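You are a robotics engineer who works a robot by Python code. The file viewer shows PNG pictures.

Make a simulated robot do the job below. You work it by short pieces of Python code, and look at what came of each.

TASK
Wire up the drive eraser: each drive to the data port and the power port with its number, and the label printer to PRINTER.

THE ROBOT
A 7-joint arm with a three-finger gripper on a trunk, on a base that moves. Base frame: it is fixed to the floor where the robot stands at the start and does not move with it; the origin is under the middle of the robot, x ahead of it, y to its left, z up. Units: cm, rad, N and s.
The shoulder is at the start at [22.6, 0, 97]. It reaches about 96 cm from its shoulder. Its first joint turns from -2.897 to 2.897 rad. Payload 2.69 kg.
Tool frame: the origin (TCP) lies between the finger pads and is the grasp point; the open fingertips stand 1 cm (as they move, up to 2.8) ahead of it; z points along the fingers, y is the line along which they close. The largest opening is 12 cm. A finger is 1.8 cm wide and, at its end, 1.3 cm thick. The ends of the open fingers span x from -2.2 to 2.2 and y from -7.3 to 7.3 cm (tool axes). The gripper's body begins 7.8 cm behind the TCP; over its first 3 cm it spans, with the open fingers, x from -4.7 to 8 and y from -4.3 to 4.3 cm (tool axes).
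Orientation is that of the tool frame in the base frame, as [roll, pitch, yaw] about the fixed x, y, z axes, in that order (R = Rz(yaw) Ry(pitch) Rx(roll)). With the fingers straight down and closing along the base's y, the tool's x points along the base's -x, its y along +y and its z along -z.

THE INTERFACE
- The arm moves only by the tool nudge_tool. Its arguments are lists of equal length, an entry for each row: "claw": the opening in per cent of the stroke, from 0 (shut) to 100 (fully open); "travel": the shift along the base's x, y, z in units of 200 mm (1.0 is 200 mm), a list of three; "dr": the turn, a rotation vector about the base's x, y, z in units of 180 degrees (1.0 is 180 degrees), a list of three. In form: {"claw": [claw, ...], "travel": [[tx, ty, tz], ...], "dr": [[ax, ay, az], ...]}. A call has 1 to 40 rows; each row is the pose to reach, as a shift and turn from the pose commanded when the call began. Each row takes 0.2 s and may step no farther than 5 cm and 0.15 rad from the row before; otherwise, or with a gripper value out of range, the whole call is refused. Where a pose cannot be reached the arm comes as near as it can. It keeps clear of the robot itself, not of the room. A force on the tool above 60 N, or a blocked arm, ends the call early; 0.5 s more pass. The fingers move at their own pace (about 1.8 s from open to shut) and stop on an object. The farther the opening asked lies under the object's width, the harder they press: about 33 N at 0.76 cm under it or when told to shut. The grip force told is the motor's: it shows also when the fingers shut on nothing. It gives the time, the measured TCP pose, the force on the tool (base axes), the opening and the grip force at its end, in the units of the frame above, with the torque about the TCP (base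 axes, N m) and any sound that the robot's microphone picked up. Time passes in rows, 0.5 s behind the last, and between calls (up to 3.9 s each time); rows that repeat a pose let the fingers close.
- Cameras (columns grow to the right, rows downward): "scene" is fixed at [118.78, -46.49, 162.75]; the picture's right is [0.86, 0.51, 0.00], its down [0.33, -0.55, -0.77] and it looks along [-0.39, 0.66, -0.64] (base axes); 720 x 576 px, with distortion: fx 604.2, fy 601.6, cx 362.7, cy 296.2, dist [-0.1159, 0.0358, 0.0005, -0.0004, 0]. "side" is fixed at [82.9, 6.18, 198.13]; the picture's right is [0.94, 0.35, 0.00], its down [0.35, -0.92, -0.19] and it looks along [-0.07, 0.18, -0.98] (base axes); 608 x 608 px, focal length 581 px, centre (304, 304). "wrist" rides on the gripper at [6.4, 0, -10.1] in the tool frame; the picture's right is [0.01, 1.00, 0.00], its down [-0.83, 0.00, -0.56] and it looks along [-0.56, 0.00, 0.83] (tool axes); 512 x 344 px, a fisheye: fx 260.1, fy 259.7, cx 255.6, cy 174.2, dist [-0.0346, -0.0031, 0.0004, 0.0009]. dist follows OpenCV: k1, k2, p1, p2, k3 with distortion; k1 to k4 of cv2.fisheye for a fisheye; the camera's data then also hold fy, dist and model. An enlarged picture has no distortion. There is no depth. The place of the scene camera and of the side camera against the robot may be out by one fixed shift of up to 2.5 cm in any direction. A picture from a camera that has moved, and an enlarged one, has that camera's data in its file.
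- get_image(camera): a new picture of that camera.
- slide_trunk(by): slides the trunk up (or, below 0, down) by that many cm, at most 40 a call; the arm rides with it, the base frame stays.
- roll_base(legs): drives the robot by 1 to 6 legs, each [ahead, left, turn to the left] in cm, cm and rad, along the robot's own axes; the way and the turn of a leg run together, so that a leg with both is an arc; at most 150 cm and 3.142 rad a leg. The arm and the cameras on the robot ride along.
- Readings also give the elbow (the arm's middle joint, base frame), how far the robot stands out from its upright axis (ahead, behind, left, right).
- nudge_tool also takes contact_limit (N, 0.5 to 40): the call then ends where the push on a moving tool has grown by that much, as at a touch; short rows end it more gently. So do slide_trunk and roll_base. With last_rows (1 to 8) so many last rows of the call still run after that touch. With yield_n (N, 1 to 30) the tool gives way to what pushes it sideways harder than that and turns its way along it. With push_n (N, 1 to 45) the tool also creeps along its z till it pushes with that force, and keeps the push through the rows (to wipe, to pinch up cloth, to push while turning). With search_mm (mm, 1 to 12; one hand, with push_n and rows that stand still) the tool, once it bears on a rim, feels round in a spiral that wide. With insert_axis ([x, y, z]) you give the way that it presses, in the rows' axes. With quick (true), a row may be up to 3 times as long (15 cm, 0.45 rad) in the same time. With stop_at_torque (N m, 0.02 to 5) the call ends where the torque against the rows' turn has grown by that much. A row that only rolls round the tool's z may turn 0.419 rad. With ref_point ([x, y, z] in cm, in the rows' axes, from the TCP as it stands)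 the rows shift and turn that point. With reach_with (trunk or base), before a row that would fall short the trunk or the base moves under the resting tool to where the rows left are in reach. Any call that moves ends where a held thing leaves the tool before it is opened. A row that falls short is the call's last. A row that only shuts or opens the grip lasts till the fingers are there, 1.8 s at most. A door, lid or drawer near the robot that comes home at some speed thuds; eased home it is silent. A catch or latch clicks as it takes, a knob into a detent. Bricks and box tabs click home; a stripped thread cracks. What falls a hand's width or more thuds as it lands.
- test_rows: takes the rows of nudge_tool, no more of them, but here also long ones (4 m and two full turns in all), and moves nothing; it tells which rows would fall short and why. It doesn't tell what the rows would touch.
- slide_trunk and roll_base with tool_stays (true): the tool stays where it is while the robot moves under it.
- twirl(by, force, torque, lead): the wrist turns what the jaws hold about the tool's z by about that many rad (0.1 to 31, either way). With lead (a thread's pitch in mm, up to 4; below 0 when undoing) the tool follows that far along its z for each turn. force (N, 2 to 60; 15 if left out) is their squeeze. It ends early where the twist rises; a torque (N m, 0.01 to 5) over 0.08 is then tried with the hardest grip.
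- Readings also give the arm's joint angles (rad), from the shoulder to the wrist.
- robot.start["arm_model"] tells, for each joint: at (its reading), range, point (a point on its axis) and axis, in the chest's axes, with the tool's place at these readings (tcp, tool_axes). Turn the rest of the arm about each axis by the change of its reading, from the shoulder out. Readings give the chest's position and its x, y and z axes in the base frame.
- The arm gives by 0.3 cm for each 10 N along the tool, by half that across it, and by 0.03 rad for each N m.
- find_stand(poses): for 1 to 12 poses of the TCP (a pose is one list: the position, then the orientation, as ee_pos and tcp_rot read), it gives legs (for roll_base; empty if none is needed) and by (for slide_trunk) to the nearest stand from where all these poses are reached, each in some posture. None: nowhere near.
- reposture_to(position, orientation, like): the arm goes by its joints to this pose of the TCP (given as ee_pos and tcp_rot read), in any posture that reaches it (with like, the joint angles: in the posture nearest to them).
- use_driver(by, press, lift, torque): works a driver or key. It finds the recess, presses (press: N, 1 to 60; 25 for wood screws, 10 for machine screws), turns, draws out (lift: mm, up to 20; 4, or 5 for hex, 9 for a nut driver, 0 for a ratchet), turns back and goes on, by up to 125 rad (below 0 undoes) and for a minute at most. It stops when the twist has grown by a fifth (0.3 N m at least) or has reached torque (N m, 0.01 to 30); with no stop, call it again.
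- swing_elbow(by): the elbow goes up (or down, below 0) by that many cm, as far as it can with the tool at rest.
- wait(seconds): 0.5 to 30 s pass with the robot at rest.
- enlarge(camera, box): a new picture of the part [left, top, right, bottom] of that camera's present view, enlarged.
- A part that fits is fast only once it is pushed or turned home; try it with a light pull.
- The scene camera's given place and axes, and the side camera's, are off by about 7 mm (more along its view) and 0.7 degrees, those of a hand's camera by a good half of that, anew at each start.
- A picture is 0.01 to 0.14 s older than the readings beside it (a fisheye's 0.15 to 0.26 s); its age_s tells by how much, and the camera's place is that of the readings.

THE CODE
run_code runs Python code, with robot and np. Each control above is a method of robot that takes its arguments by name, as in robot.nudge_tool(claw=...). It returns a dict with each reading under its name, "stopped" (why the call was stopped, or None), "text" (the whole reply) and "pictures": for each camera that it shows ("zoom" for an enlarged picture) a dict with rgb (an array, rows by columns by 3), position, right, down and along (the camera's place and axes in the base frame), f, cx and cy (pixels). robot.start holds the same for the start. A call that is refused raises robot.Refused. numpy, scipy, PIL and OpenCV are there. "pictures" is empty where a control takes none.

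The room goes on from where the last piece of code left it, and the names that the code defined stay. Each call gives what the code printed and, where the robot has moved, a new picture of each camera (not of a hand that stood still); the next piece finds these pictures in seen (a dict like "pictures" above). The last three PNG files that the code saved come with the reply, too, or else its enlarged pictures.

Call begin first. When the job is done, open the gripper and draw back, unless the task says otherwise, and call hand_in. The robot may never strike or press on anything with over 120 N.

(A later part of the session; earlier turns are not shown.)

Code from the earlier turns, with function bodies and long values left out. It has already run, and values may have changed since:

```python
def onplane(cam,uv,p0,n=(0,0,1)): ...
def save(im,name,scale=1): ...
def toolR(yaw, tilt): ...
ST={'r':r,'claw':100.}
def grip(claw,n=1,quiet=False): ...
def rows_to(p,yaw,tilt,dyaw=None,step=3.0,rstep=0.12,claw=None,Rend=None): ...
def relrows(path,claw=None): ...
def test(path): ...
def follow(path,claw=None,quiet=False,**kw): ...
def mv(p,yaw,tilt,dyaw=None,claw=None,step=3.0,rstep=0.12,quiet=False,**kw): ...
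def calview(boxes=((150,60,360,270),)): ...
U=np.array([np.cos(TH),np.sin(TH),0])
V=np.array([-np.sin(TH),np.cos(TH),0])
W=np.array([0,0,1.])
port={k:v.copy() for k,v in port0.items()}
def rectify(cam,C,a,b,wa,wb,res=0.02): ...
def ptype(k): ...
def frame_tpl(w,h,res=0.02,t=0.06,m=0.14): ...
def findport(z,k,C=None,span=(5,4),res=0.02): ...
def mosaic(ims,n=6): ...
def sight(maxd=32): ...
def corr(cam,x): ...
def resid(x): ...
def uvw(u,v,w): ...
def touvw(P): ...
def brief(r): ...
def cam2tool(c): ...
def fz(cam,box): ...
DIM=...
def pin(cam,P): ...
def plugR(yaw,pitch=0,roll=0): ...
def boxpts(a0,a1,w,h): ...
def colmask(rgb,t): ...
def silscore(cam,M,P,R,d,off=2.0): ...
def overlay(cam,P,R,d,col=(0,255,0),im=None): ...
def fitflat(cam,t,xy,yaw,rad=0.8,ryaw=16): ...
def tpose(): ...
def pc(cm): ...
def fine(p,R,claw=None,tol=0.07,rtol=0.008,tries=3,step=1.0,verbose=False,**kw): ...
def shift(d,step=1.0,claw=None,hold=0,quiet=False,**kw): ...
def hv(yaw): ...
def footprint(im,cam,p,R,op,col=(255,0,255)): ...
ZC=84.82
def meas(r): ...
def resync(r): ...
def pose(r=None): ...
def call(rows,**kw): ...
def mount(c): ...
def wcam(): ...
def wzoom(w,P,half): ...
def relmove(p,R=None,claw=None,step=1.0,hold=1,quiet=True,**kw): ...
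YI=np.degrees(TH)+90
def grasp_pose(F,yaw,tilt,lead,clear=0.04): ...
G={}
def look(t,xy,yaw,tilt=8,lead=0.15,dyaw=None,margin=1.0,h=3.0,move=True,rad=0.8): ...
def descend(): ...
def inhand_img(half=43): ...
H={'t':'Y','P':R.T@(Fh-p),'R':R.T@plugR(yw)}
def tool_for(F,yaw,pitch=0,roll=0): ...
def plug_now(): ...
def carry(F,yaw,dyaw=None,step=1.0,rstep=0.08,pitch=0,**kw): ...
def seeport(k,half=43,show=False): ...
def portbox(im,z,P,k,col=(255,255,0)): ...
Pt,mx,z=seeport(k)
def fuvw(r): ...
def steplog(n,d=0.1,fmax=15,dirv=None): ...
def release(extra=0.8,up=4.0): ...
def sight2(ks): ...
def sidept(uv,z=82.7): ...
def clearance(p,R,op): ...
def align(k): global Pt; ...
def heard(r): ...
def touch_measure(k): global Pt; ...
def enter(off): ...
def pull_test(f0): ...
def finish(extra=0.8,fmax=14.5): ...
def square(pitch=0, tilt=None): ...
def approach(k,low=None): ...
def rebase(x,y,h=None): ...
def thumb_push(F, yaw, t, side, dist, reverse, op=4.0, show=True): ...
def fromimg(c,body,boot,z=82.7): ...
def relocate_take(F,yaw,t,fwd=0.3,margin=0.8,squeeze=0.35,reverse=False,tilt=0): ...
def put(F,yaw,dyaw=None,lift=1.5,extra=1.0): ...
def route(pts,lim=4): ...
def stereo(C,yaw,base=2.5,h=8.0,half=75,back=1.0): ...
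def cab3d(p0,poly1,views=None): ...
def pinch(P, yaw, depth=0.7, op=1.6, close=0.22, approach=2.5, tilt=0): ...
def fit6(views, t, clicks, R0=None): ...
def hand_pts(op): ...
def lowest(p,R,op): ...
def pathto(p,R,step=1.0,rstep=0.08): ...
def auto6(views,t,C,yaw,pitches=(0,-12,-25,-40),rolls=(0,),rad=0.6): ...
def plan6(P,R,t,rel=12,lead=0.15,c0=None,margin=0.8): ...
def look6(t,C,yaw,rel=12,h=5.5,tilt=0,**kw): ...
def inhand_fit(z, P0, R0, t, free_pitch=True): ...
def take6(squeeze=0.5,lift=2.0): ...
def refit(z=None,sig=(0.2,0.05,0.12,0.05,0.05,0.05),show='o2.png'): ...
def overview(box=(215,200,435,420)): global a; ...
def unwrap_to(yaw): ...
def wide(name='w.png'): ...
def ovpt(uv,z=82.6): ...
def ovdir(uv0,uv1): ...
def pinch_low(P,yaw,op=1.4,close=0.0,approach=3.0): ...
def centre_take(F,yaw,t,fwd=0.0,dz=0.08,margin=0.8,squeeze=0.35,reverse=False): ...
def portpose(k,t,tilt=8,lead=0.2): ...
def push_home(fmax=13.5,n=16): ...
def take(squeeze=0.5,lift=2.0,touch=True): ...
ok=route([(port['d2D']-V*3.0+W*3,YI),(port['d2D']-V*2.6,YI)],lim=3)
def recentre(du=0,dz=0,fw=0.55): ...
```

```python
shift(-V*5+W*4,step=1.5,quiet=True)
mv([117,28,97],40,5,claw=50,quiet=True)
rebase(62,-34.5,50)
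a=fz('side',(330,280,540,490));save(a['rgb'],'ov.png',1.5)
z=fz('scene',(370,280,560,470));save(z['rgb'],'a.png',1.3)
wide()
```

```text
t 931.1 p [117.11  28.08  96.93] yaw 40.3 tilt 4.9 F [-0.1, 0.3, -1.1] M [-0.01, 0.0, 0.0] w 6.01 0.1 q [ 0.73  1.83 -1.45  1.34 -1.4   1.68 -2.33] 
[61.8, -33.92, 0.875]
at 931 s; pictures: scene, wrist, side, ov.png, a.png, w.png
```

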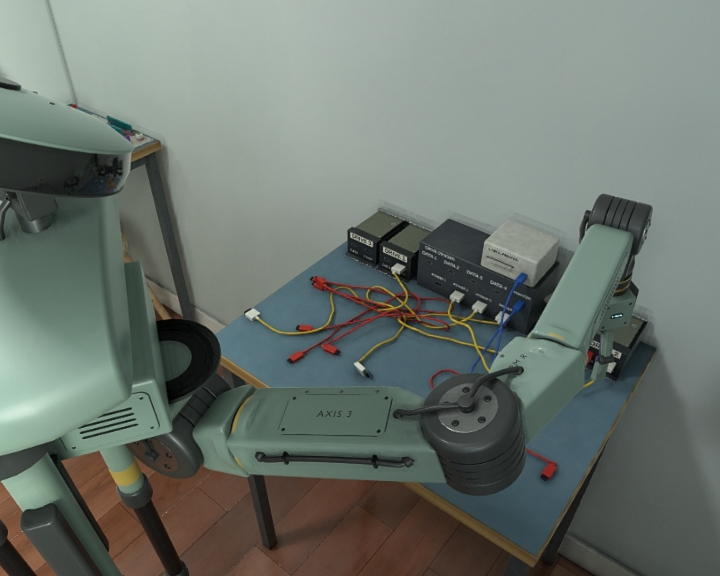

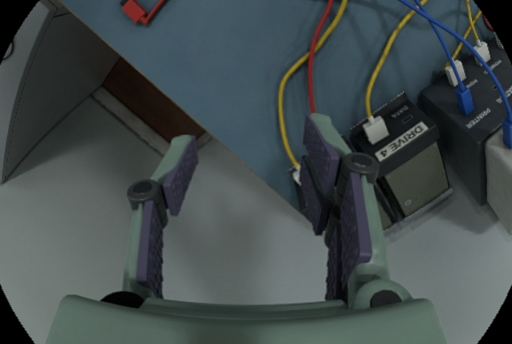

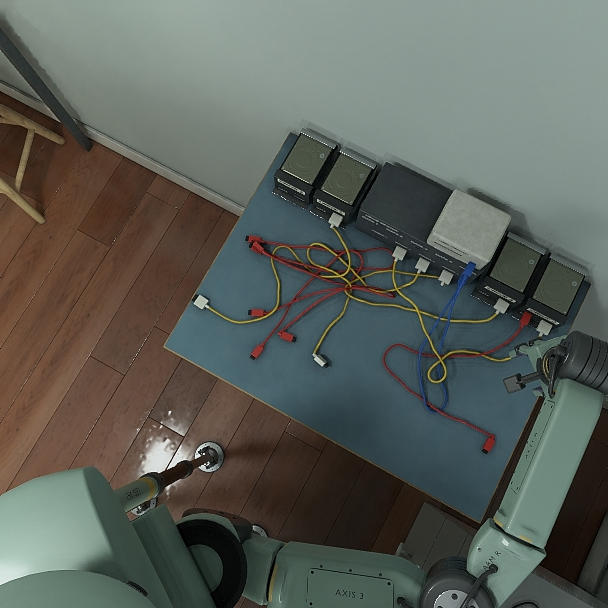

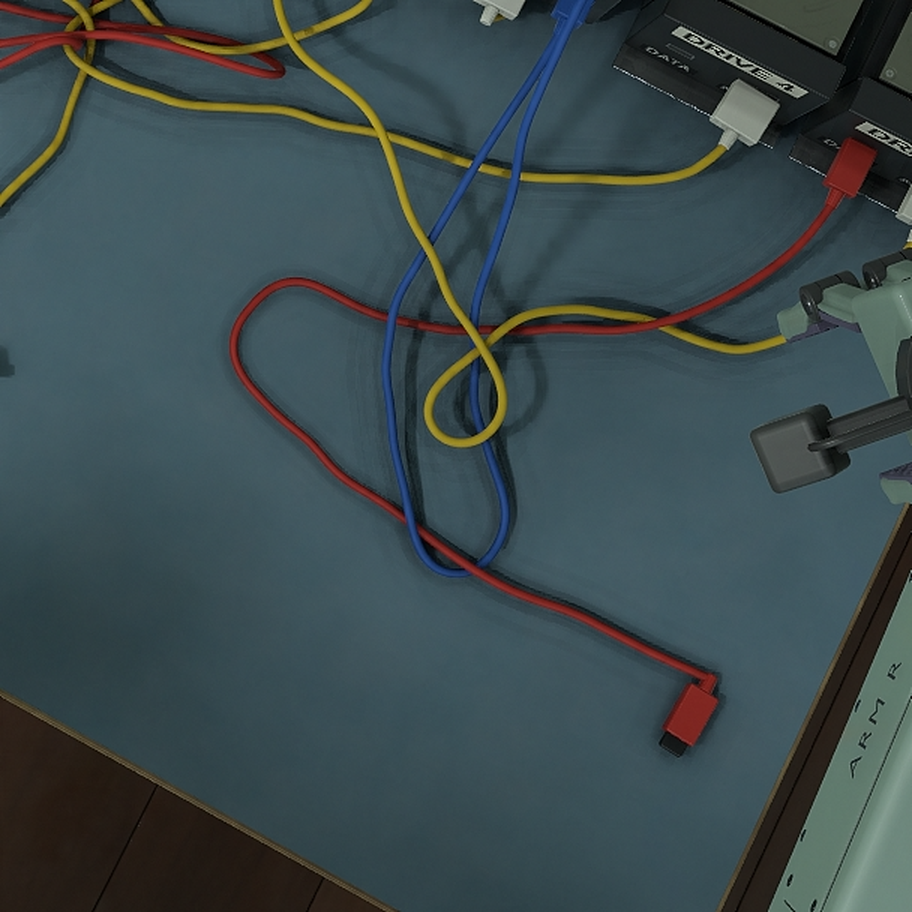

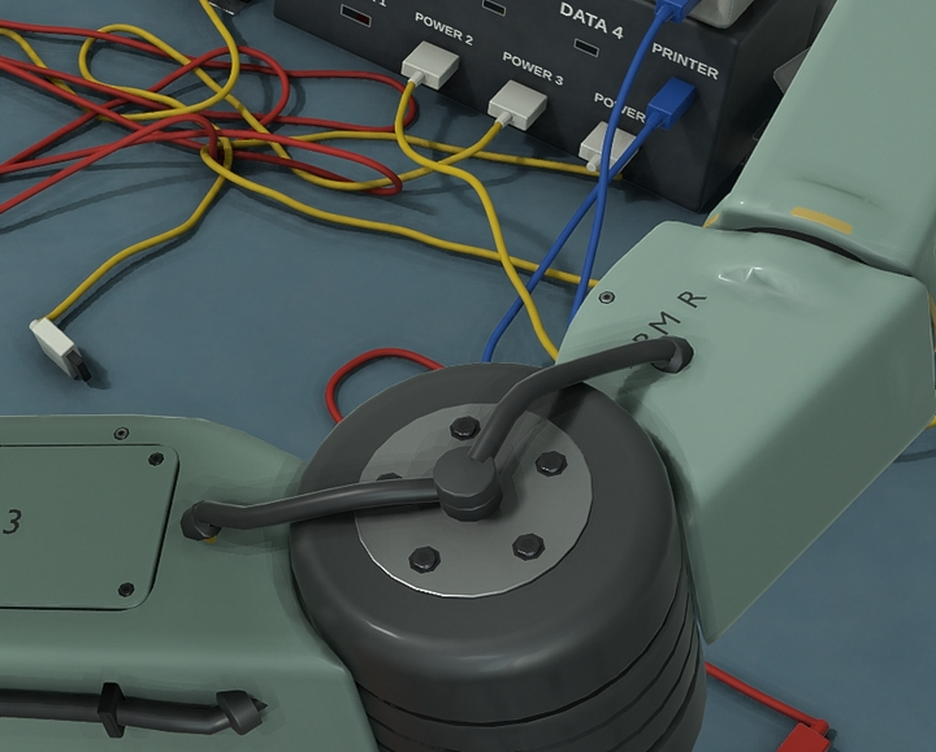

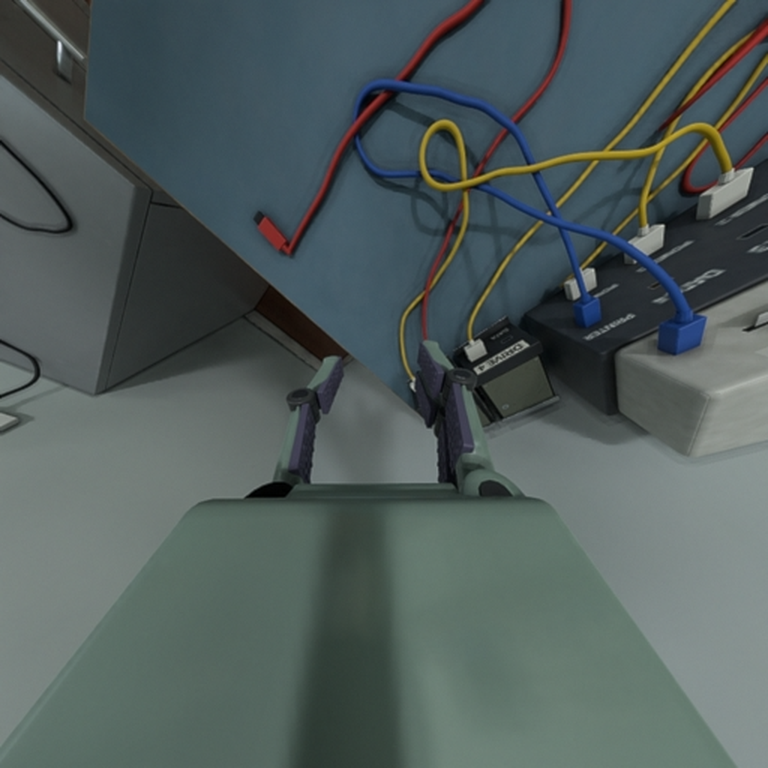

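```python
P=ovpt((352,484),82.3);y=ovdir((310,440),(390,510));print(P,y)
mv([P[0]+6,P[1],97],y,0,dyaw=unwrap_to(y),quiet=True)
mv([P[0],P[1],89],y,0,claw=pc(4),quiet=True);grip(pc(4),3,True)
w=wcam();z=wzoom(w,P,80);im=z['rgb'].copy();footprint(im,z,np.r_[P[:2],ZC],toolR(np.radians(y),0),1.4);save(im,'o.png');G['z']=z
```

```text
[100.476  18.613  82.3  ] -21.353635375718248
at 935 s; pictures: scene, wrist, side, o.png
```

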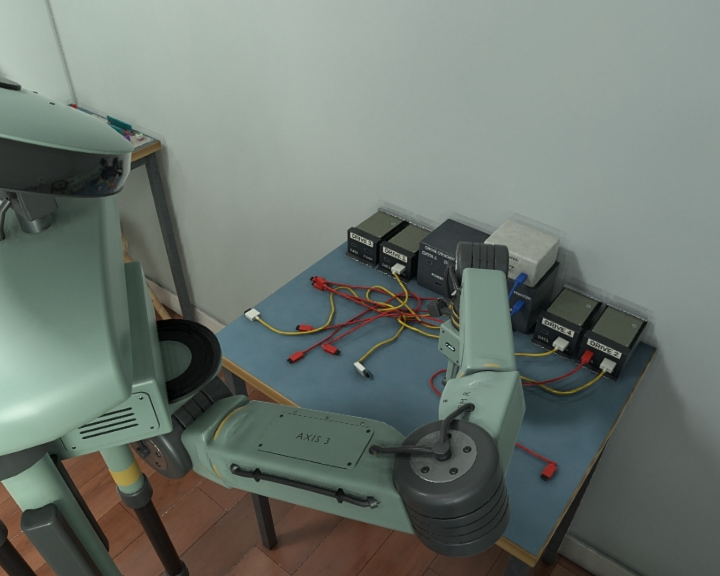

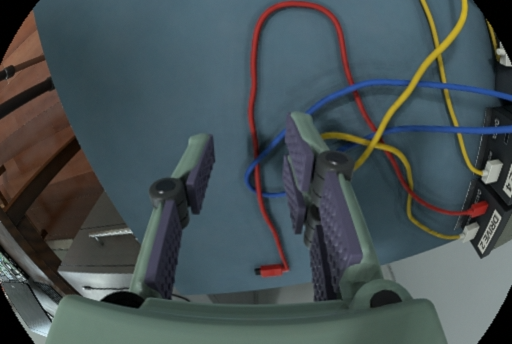

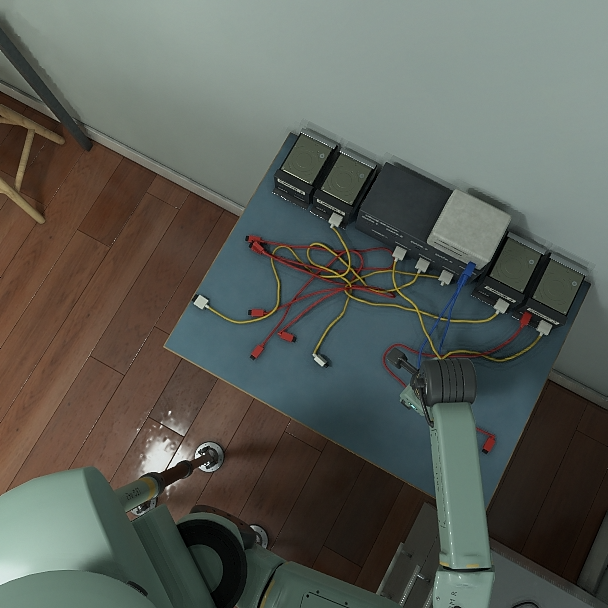

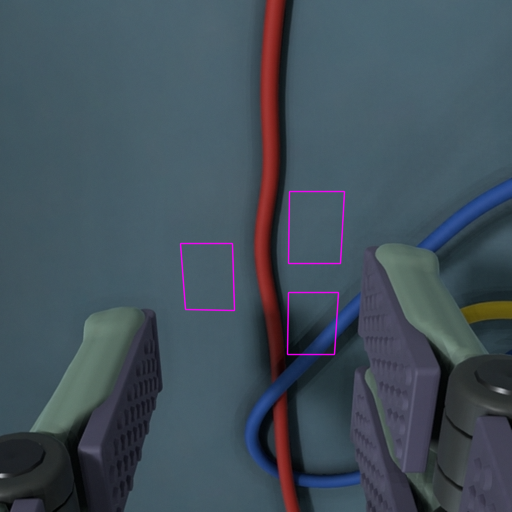

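```python
P=onplane(G['z'],(268,185),82.2);print(P)
ok=pinch_low(P,y-2)
save(inhand_img(70)['rgb'],'p.png')
shift([0,0,1.0],step=0.3,quiet=True)
p,R=pose()
r=mv(p+hv(np.radians(y+180-5))*8+[0,0,0.5],y-2,0,step=0.6,contact_limit=3)
wide()
```

```text
[98.324 19.654 82.2  ]
t 941.4 p [98.34 19.79 84.96] yaw -23.6 tilt -0.2 F [0.1, 0.7, 0.3] M [0.04, -0.01, -0.03] w 1.41 0.1 q [ 0.89  1.83 -1.6   2.07 -1.36  1.42 -0.69] STOP: stopped in row 10: the force on the tool changed by as much as was asked; the commanded pose now lies on the row's line, as far along as the tool got
t 944.8 p [98.4  19.7  84.61] yaw -23.6 tilt -0.2 F [0.1, 0.1, 0.05] M [-0.04, 0.0, -0.01] w 0.24 33.1 q [ 0.89  1.83 -1.6   2.07 -1.36  1.42 -0.69] 
t 949.7 p [91.16 23.2  86.33] yaw -23.1 tilt -0.1 F [0.9, 0.3, 0.4] M [0.04, -0.02, 0.0] w 0.24 32.8 q [ 0.7   1.86 -1.58  2.05 -1.31  1.44 -0.53]
at 950 s; pictures: scene, wrist, side, p.png, w.png
```

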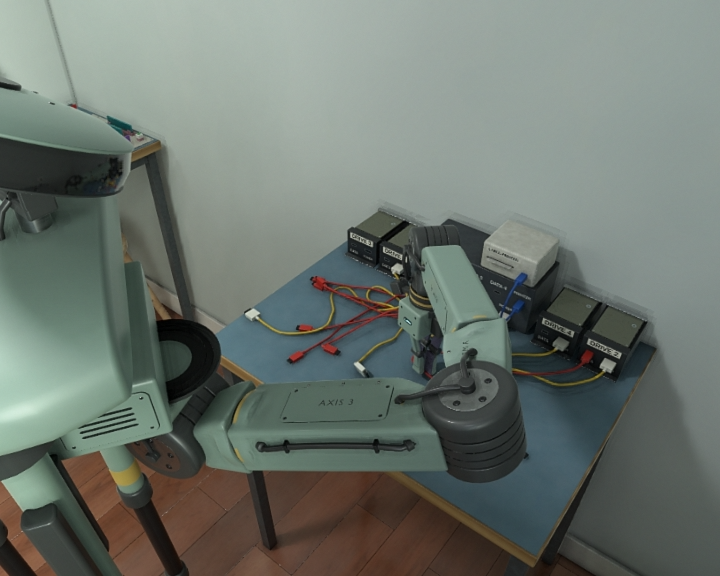

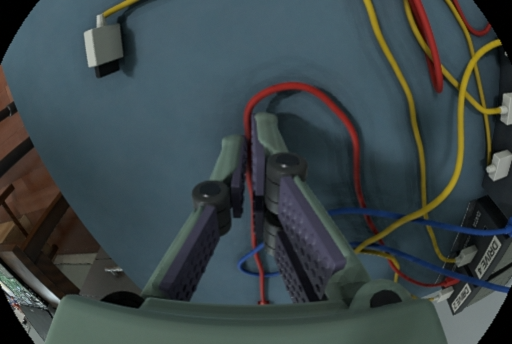

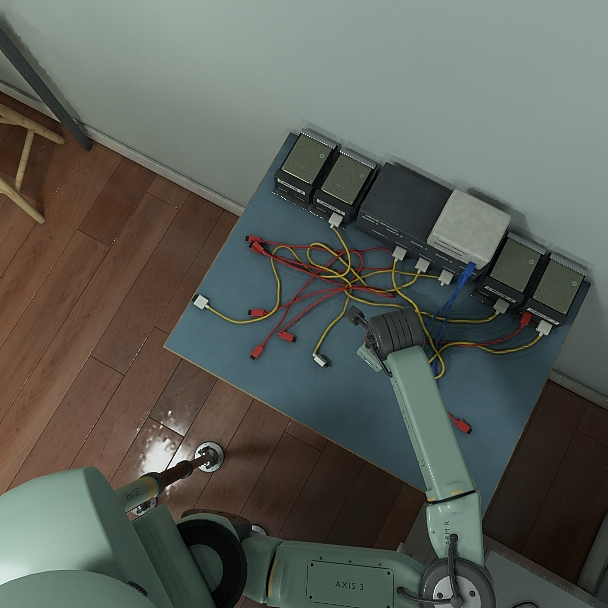

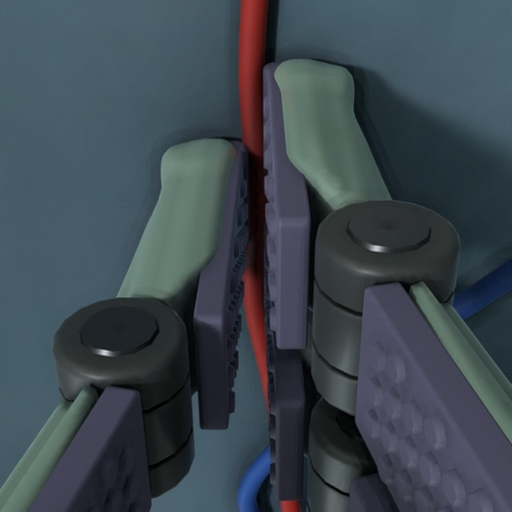

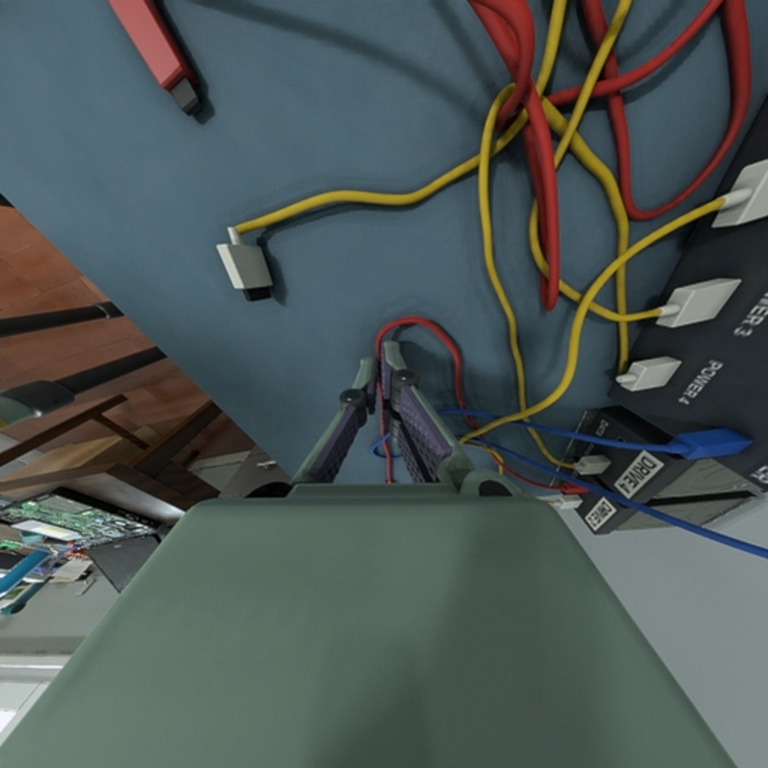

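```python
r=mv([85.8,25.6,86.8],y-2,0,step=0.5,contact_limit=3)
w=wcam();z=wzoom(w,np.array([103,17,82.5]),50);save(z['rgb'],'p.png')
a=fz('side',(330,280,540,490));save(a['rgb'],'ov.png',1.5)
```

```text
t 952.5 p [85.86 25.63 86.71] yaw -23.4 tilt 0.1 F [2.9, 0.3, 0.5] M [0.03, -0.05, -0.07] w 0.24 32.8 q [ 0.55  1.88 -1.59  2.03 -1.31  1.42 -0.4 ]
at 953 s; pictures: scene, wrist, side, p.png, ov.png
```

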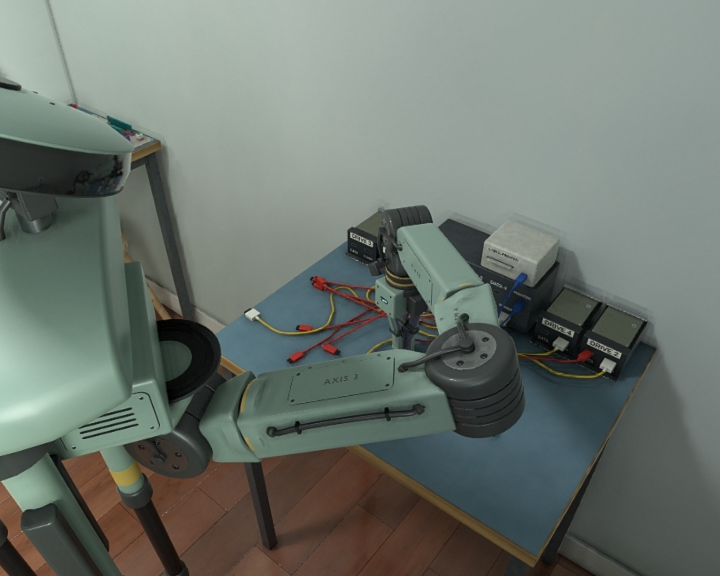

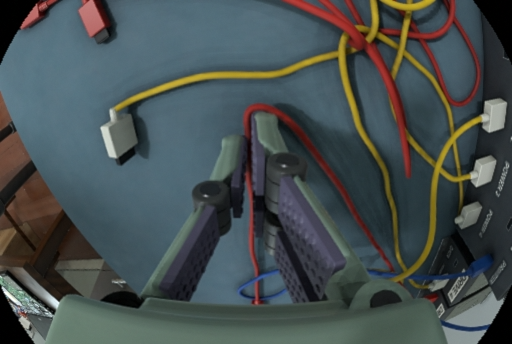

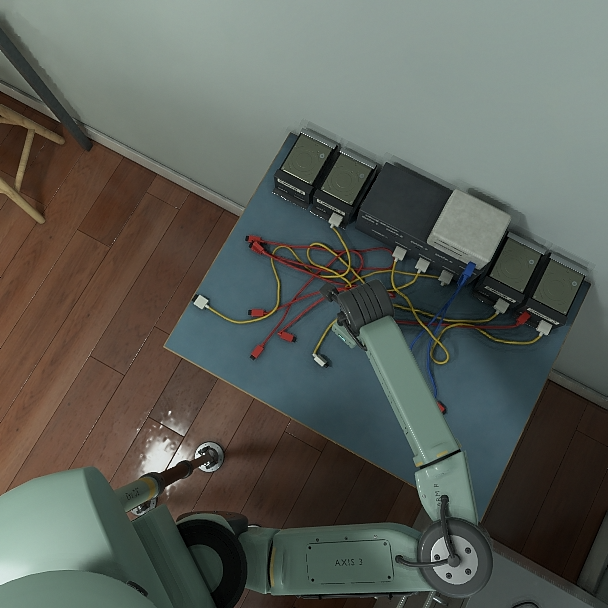

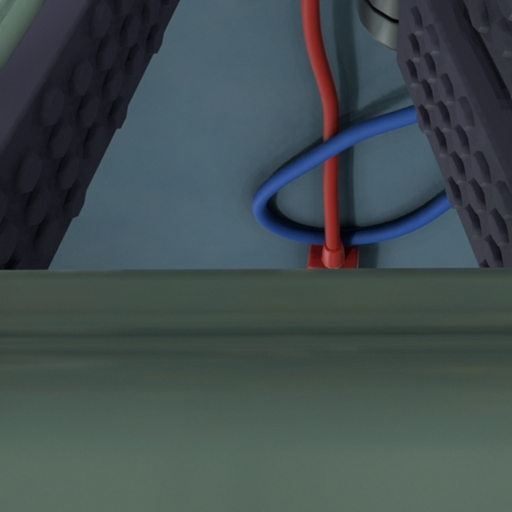

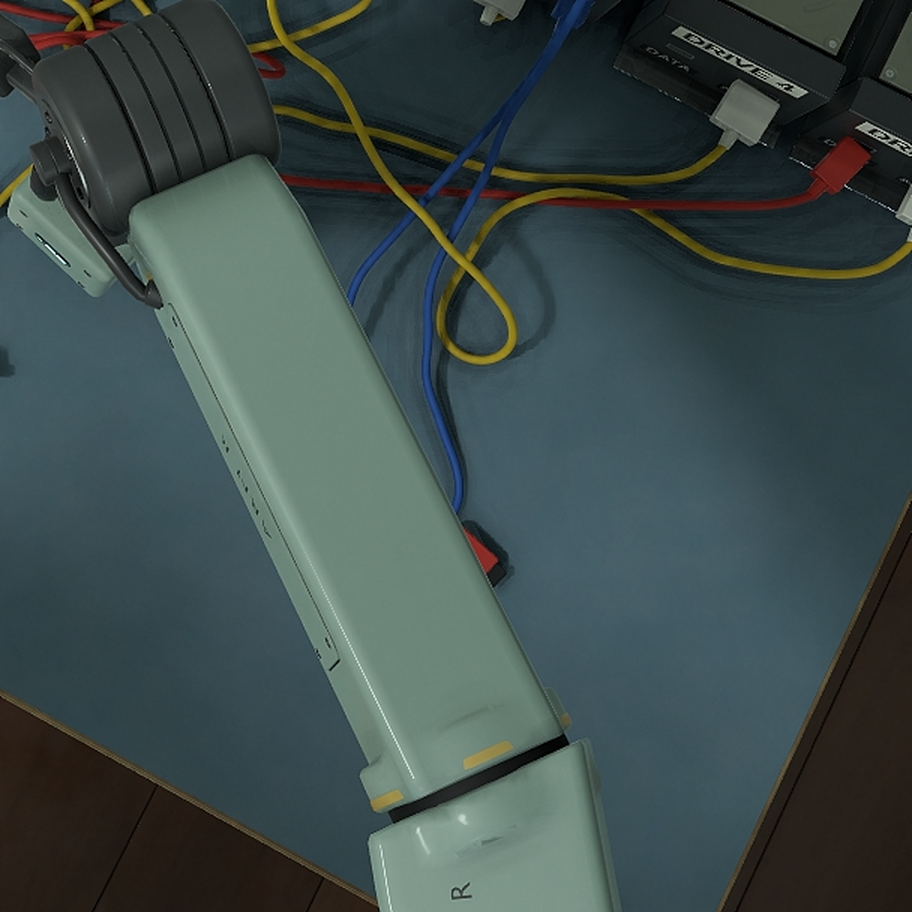

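```python
r=mv([89.5,24.6,86.0],y-2,0,step=0.6)
z=fz('side',(500,290,560,350));save(z['rgb'],'a.png',1)
z=fz('scene',(560,330,630,390));save(z['rgb'],'b.png',1)
w=wcam();z=wzoom(w,np.array([103,17,82.5]),50);save(z['rgb'],'p.png')
```

```text
t 954.6 p [89.44 24.57 86.15] yaw -23.2 tilt 0.1 F [0.1, -0.7, -0.5] M [-0.02, 0.04, 0.0] w 0.24 32.6 q [ 0.64  1.86 -1.6   2.04 -1.32  1.42 -0.48]
at 955 s; pictures: scene, wrist, side, a.png, b.png, p.png
```

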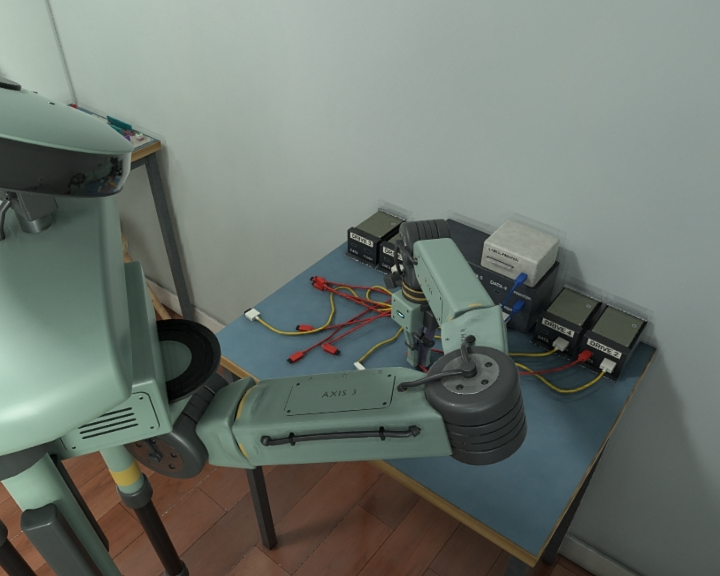

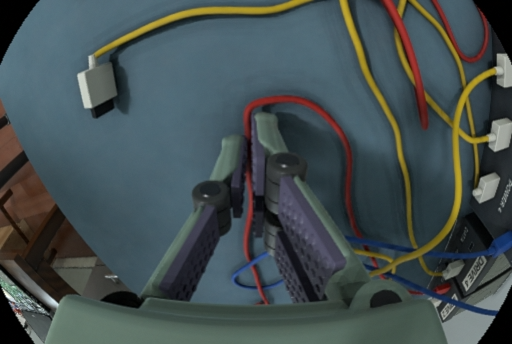

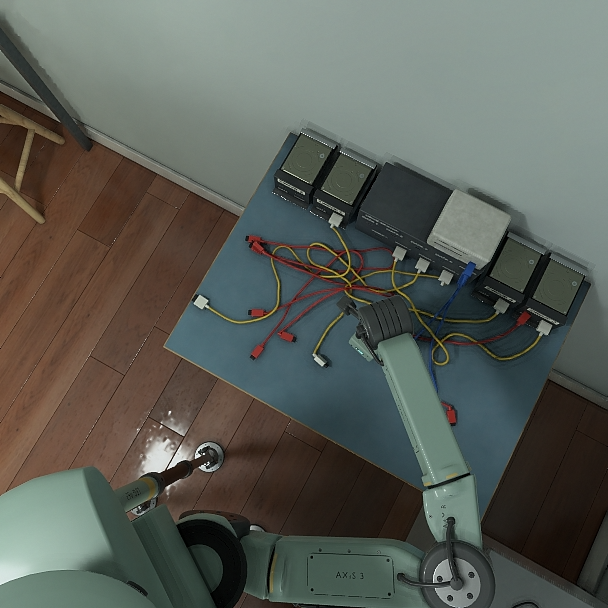

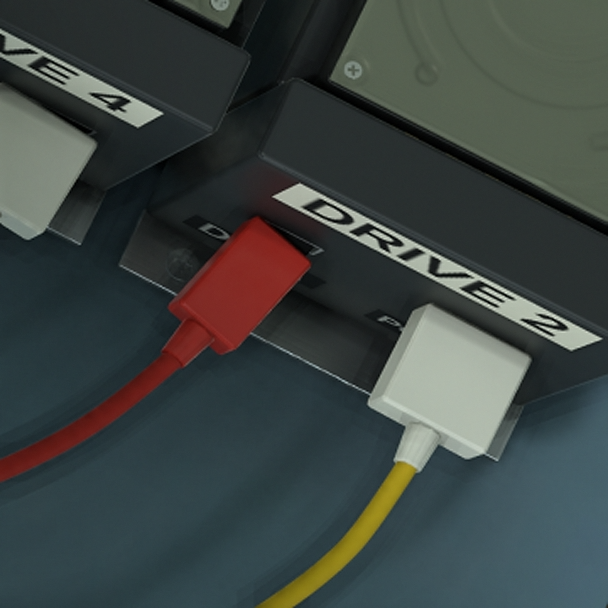

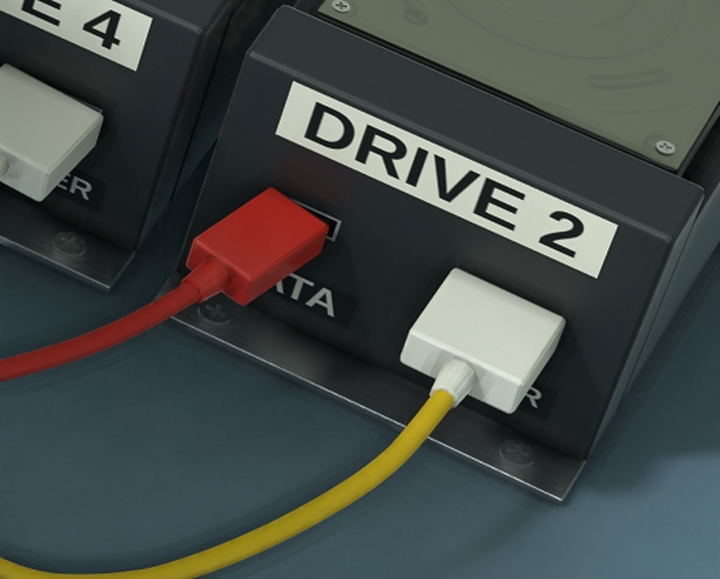

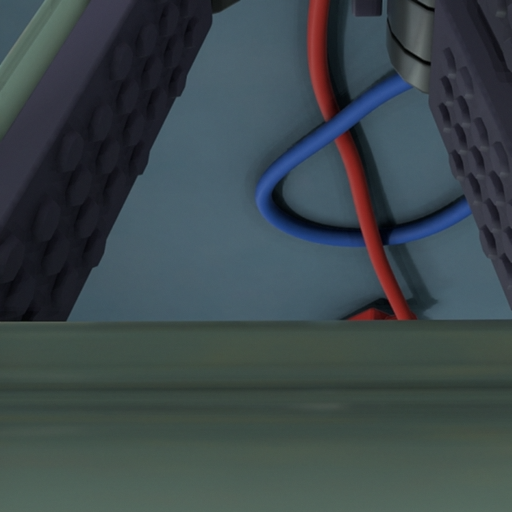

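```python
r=mv([91.0,24.2,85.1],y-2,0,step=0.4,contact_limit=3)
grip(pc(1.5),3,True);shift([0,0,4],step=0.7,quiet=True)
mv([92,22,98],y,0,quiet=True)
mv([115,28,98],60,3,dyaw=unwrap_to(60),claw=pc(5),quiet=True)
rebase(69,-25.5,46)
F=port['d2D'];p,R=portpose('d2D','R',3,0.15)
mv(p+[0,0,3.5]-V*0.5,YI,3,claw=pc(5),quiet=True);grip(pc(5),3,True)
w=wcam();z=wzoom(w,F-V*1.0,45);save(z['rgb'],'a.png');G['z']=z
z2=wzoom(w,port['d4P']-V*1.0,45);save(z2['rgb'],'b.png')
```

```text
t 956.3 p [91.06 24.23 85.01] yaw -23.3 tilt -0.2 F [0.0, -0.1, -0.2] M [-0.05, 0.02, -0.03] w 0.24 33.2 q [ 0.67  1.84 -1.61  2.03 -1.34  1.41 -0.52] 
t 966.9 p [114.88  27.98  97.92] yaw 60.0 tilt 3.3 F [-0.2, 0.4, 0.9] M [0.04, -0.01, -0.01] w 4.98 0.1 q [ 0.85  1.8  -1.29  1.81 -1.32  1.74 -2.37] 
[69.34, -25.88, 0.805]
at 969 s; pictures: scene, wrist, side, a.png, b.png
```

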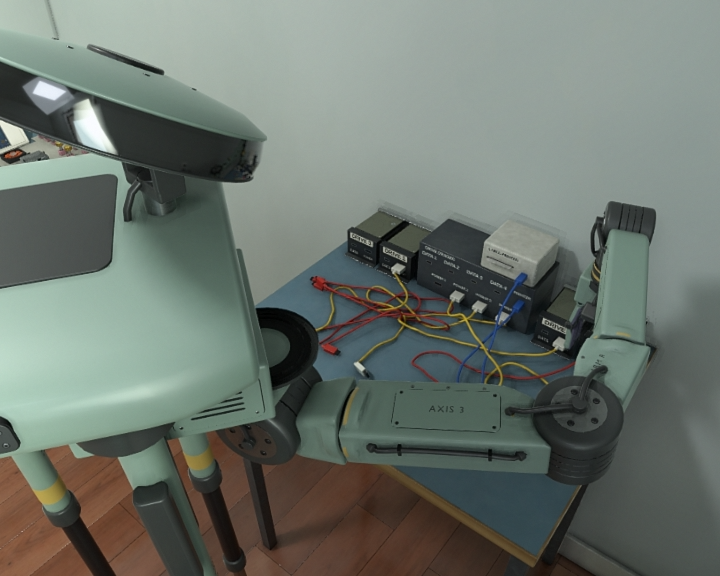

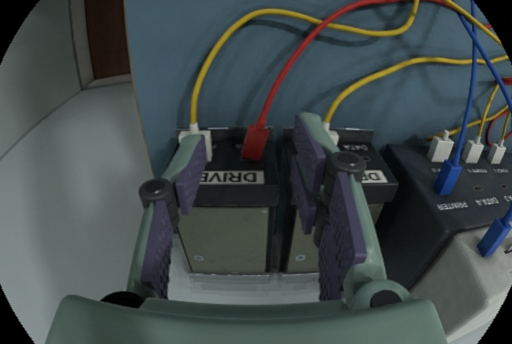

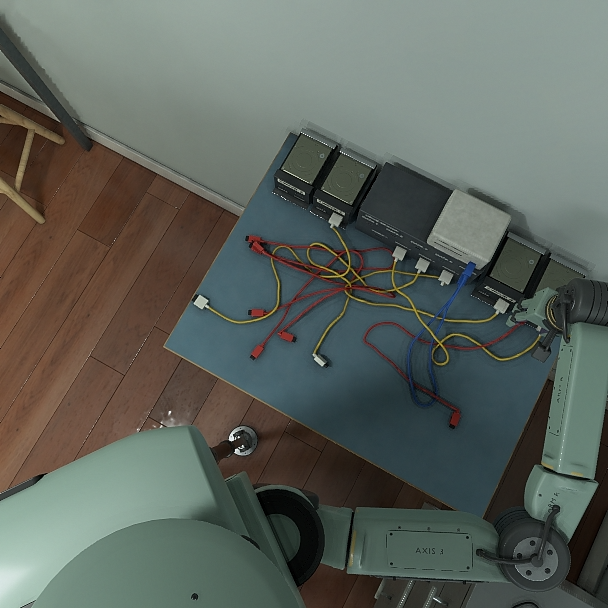

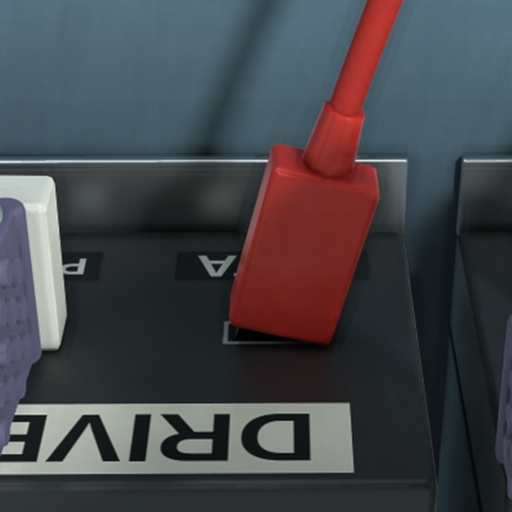

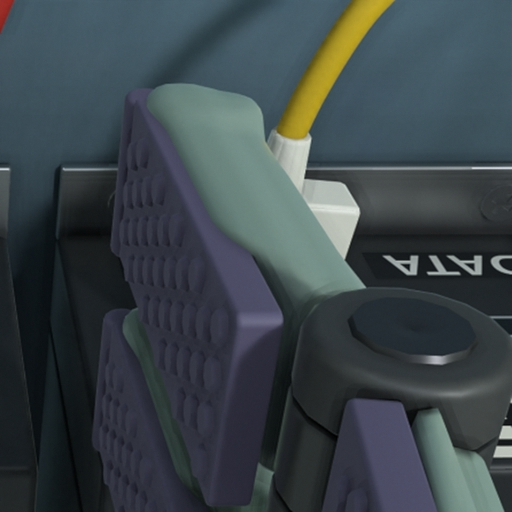

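```python
DIM['Rt']=dict(DIM['R']);zc0=DIM['R']['zc'];DIM['R']['zc']=84.8
F,yw,s=fitflat(G['z'],'R',(port['d2D']-V*1.3-U*0.5)[:2],np.radians(70),rad=0.6);DIM['R']['zc']=zc0
print(touvw(F)-touvw(port['d2D']),np.degrees(yw),s)
p,R=portpose('d2D','R',3,0.25);p[2]=84.8+2.45
p0=p-U*0.45
im=overlay(G['z'],F,plugR(yw),DIM['R']);save(im,'a.png')
relmove(p0+[0,0,2.2],R,claw=pc(2.6));grip(pc(2.6),4,True)
save(inhand_img(50)['rgb'],'b.png')
```

```text
[-0.184 -0.083 -0.069] 66.76380104013207 0.7648157219617654
at 971 s; pictures: scene, wrist, side, a.png, b.png
```

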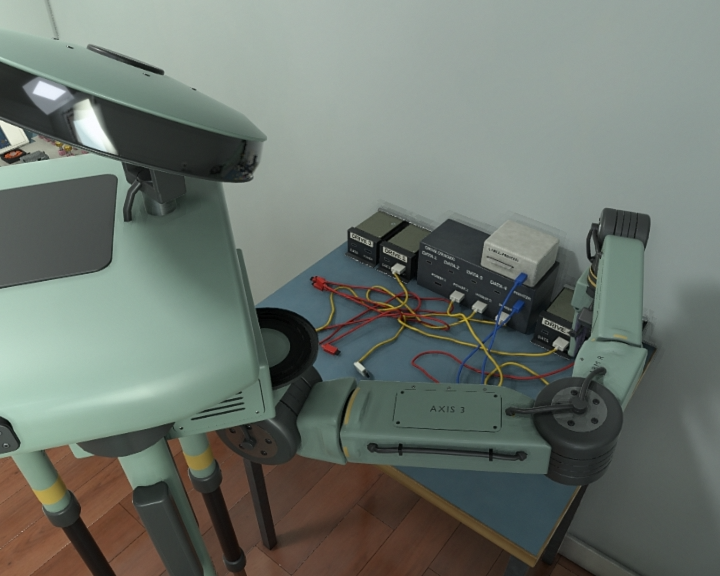

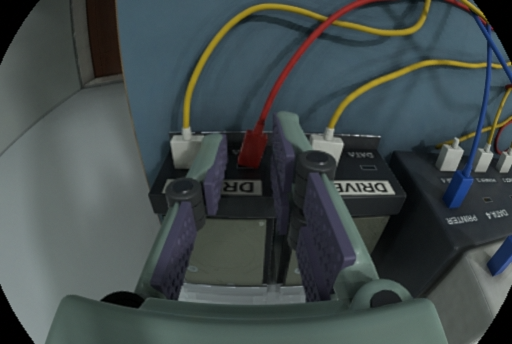

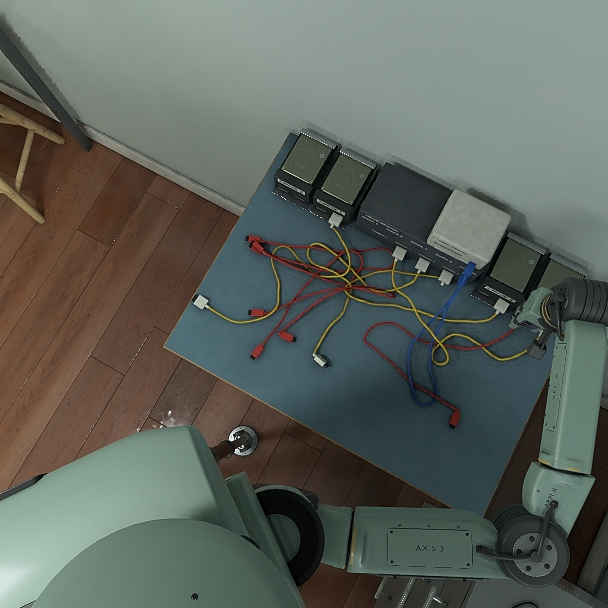

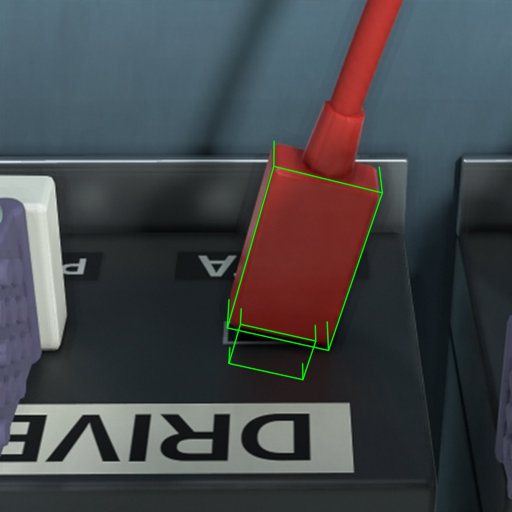

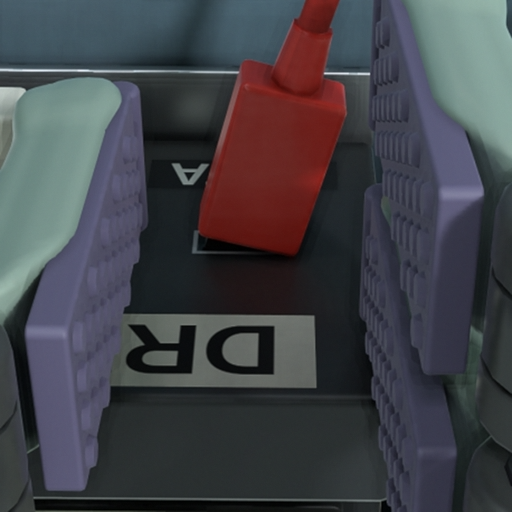

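```python
r=relmove(p0,R,step=0.3,contact_limit=3,quiet=False)
ims=[inhand_img()['rgb']]
for i,(du,op) in enumerate(((0.15,2.3),(0.15,2.0),(0.15,1.7))):
    r=shift(U*du,claw=pc(op),hold=4,quiet=True);print(i,fuvw(r),r['gripper_width'],r['finger_force'],heard(r))
ims.append(inhand_img()['rgb']);save(np.hstack(ims),'o.png')
```

```text
t 972.7 p [116.24  38.31  87.34] yaw 81.8 tilt 2.9 F [-0.1, 0.8, -0.2] M [-0.01, 0.0, 0.0] w 2.5 0.1 q [ 0.59  1.66 -1.48  1.54 -1.51  1.62 -2.81] 
0 [-0.196 -0.401  0.03 ] 2.27 0.2 []
1 [-0.208 -0.242 -0.13 ] 1.96 0.4 []
2 [-1.546 -0.35  -0.06 ] 1.72 0.8 []
at 976 s; pictures: scene, wrist, side, o.png
```

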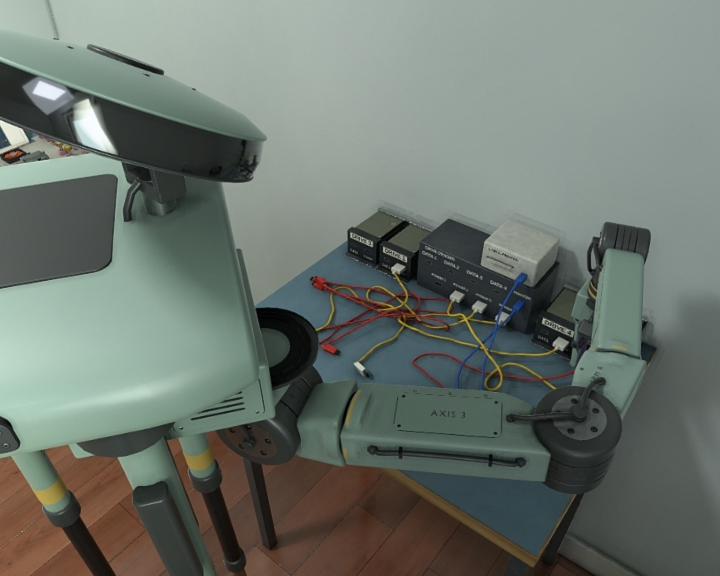

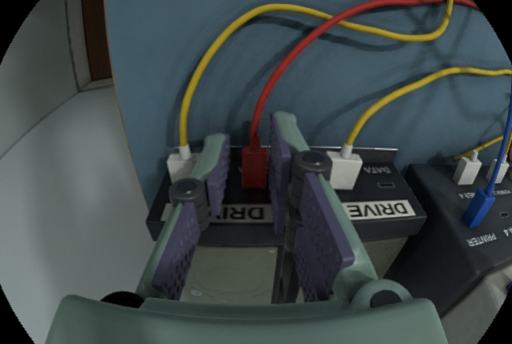

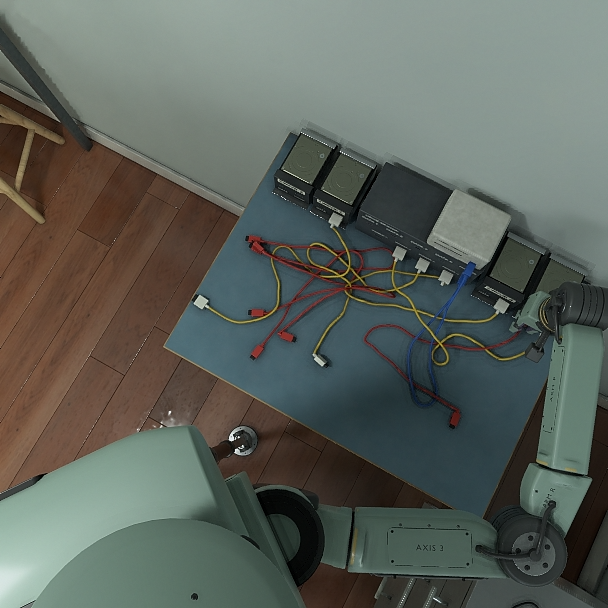

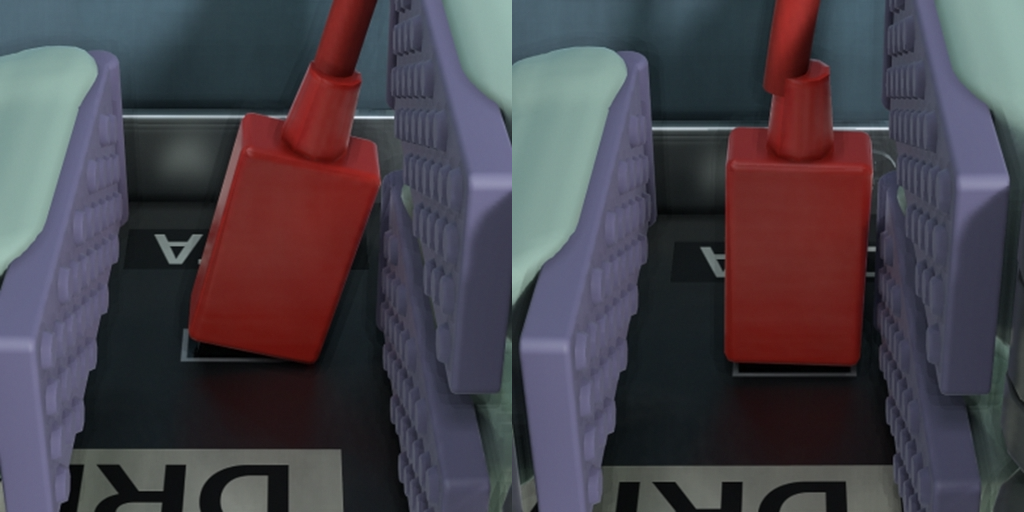

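```python
r=grip(pc(0.9),4)
z=inhand_img();DIM['R']['zc']=84.8
F,yw,s=fitflat(z,'R',(port['d2D']-V*1.45)[:2],np.radians(YI),rad=0.4,ryaw=0);DIM['R']['zc']=zc0
p,R=pose();H.update(t='R',P=R.T@(F-p),R=R.T@plugR(yw));Pt=port['d2D'].copy()
print(H['P'],touvw(F)-touvw(Pt),np.degrees(yw),s)
ims=[overlay(z,F,plugR(yw),DIM['R'])]
snap,f=push_home(13.5);print(snap,f)
ims.append(inhand_img()['rgb']);save(np.hstack(ims),'o.png')
```

```text
t 977.4 p [116.43  38.32  87.26] yaw 82.1 tilt 3.0 F [-4.4, -0.75, -0.29] M [-0.03, 0.13, 0.14] w 1.38 20.3 q [ 0.6   1.65 -1.48  1.54 -1.51  1.62 -2.83] 
[-2.415 -0.061  2.618] [ 0.111  0.043 -0.069] 81.51967199611994 0.8312770547254671
  0 gap [-0.011  0.065 -0.102] F [-3.897 -3.873 -0.39 ] 1.38 20.0 []
  1 gap [-0.017  0.067 -0.1  ] F [-4.945 -7.748  0.14 ] 1.38 19.9 []
  2 gap [-0.017  0.077 -0.25 ] F [ -4.944 -10.757  -0.11 ] 1.38 19.3 []
  3 gap [ 0.016  0.093 -0.08 ] F [ -5.14  -10.654   0.1  ] 1.38 19.8 []
  4 gap [ 0.011  0.104 -0.08 ] F [ -5.863 -15.836   0.21 ] 1.38 19.5 []
False 15.835648625068917
at 981 s; pictures: scene, wrist, side, o.png
```

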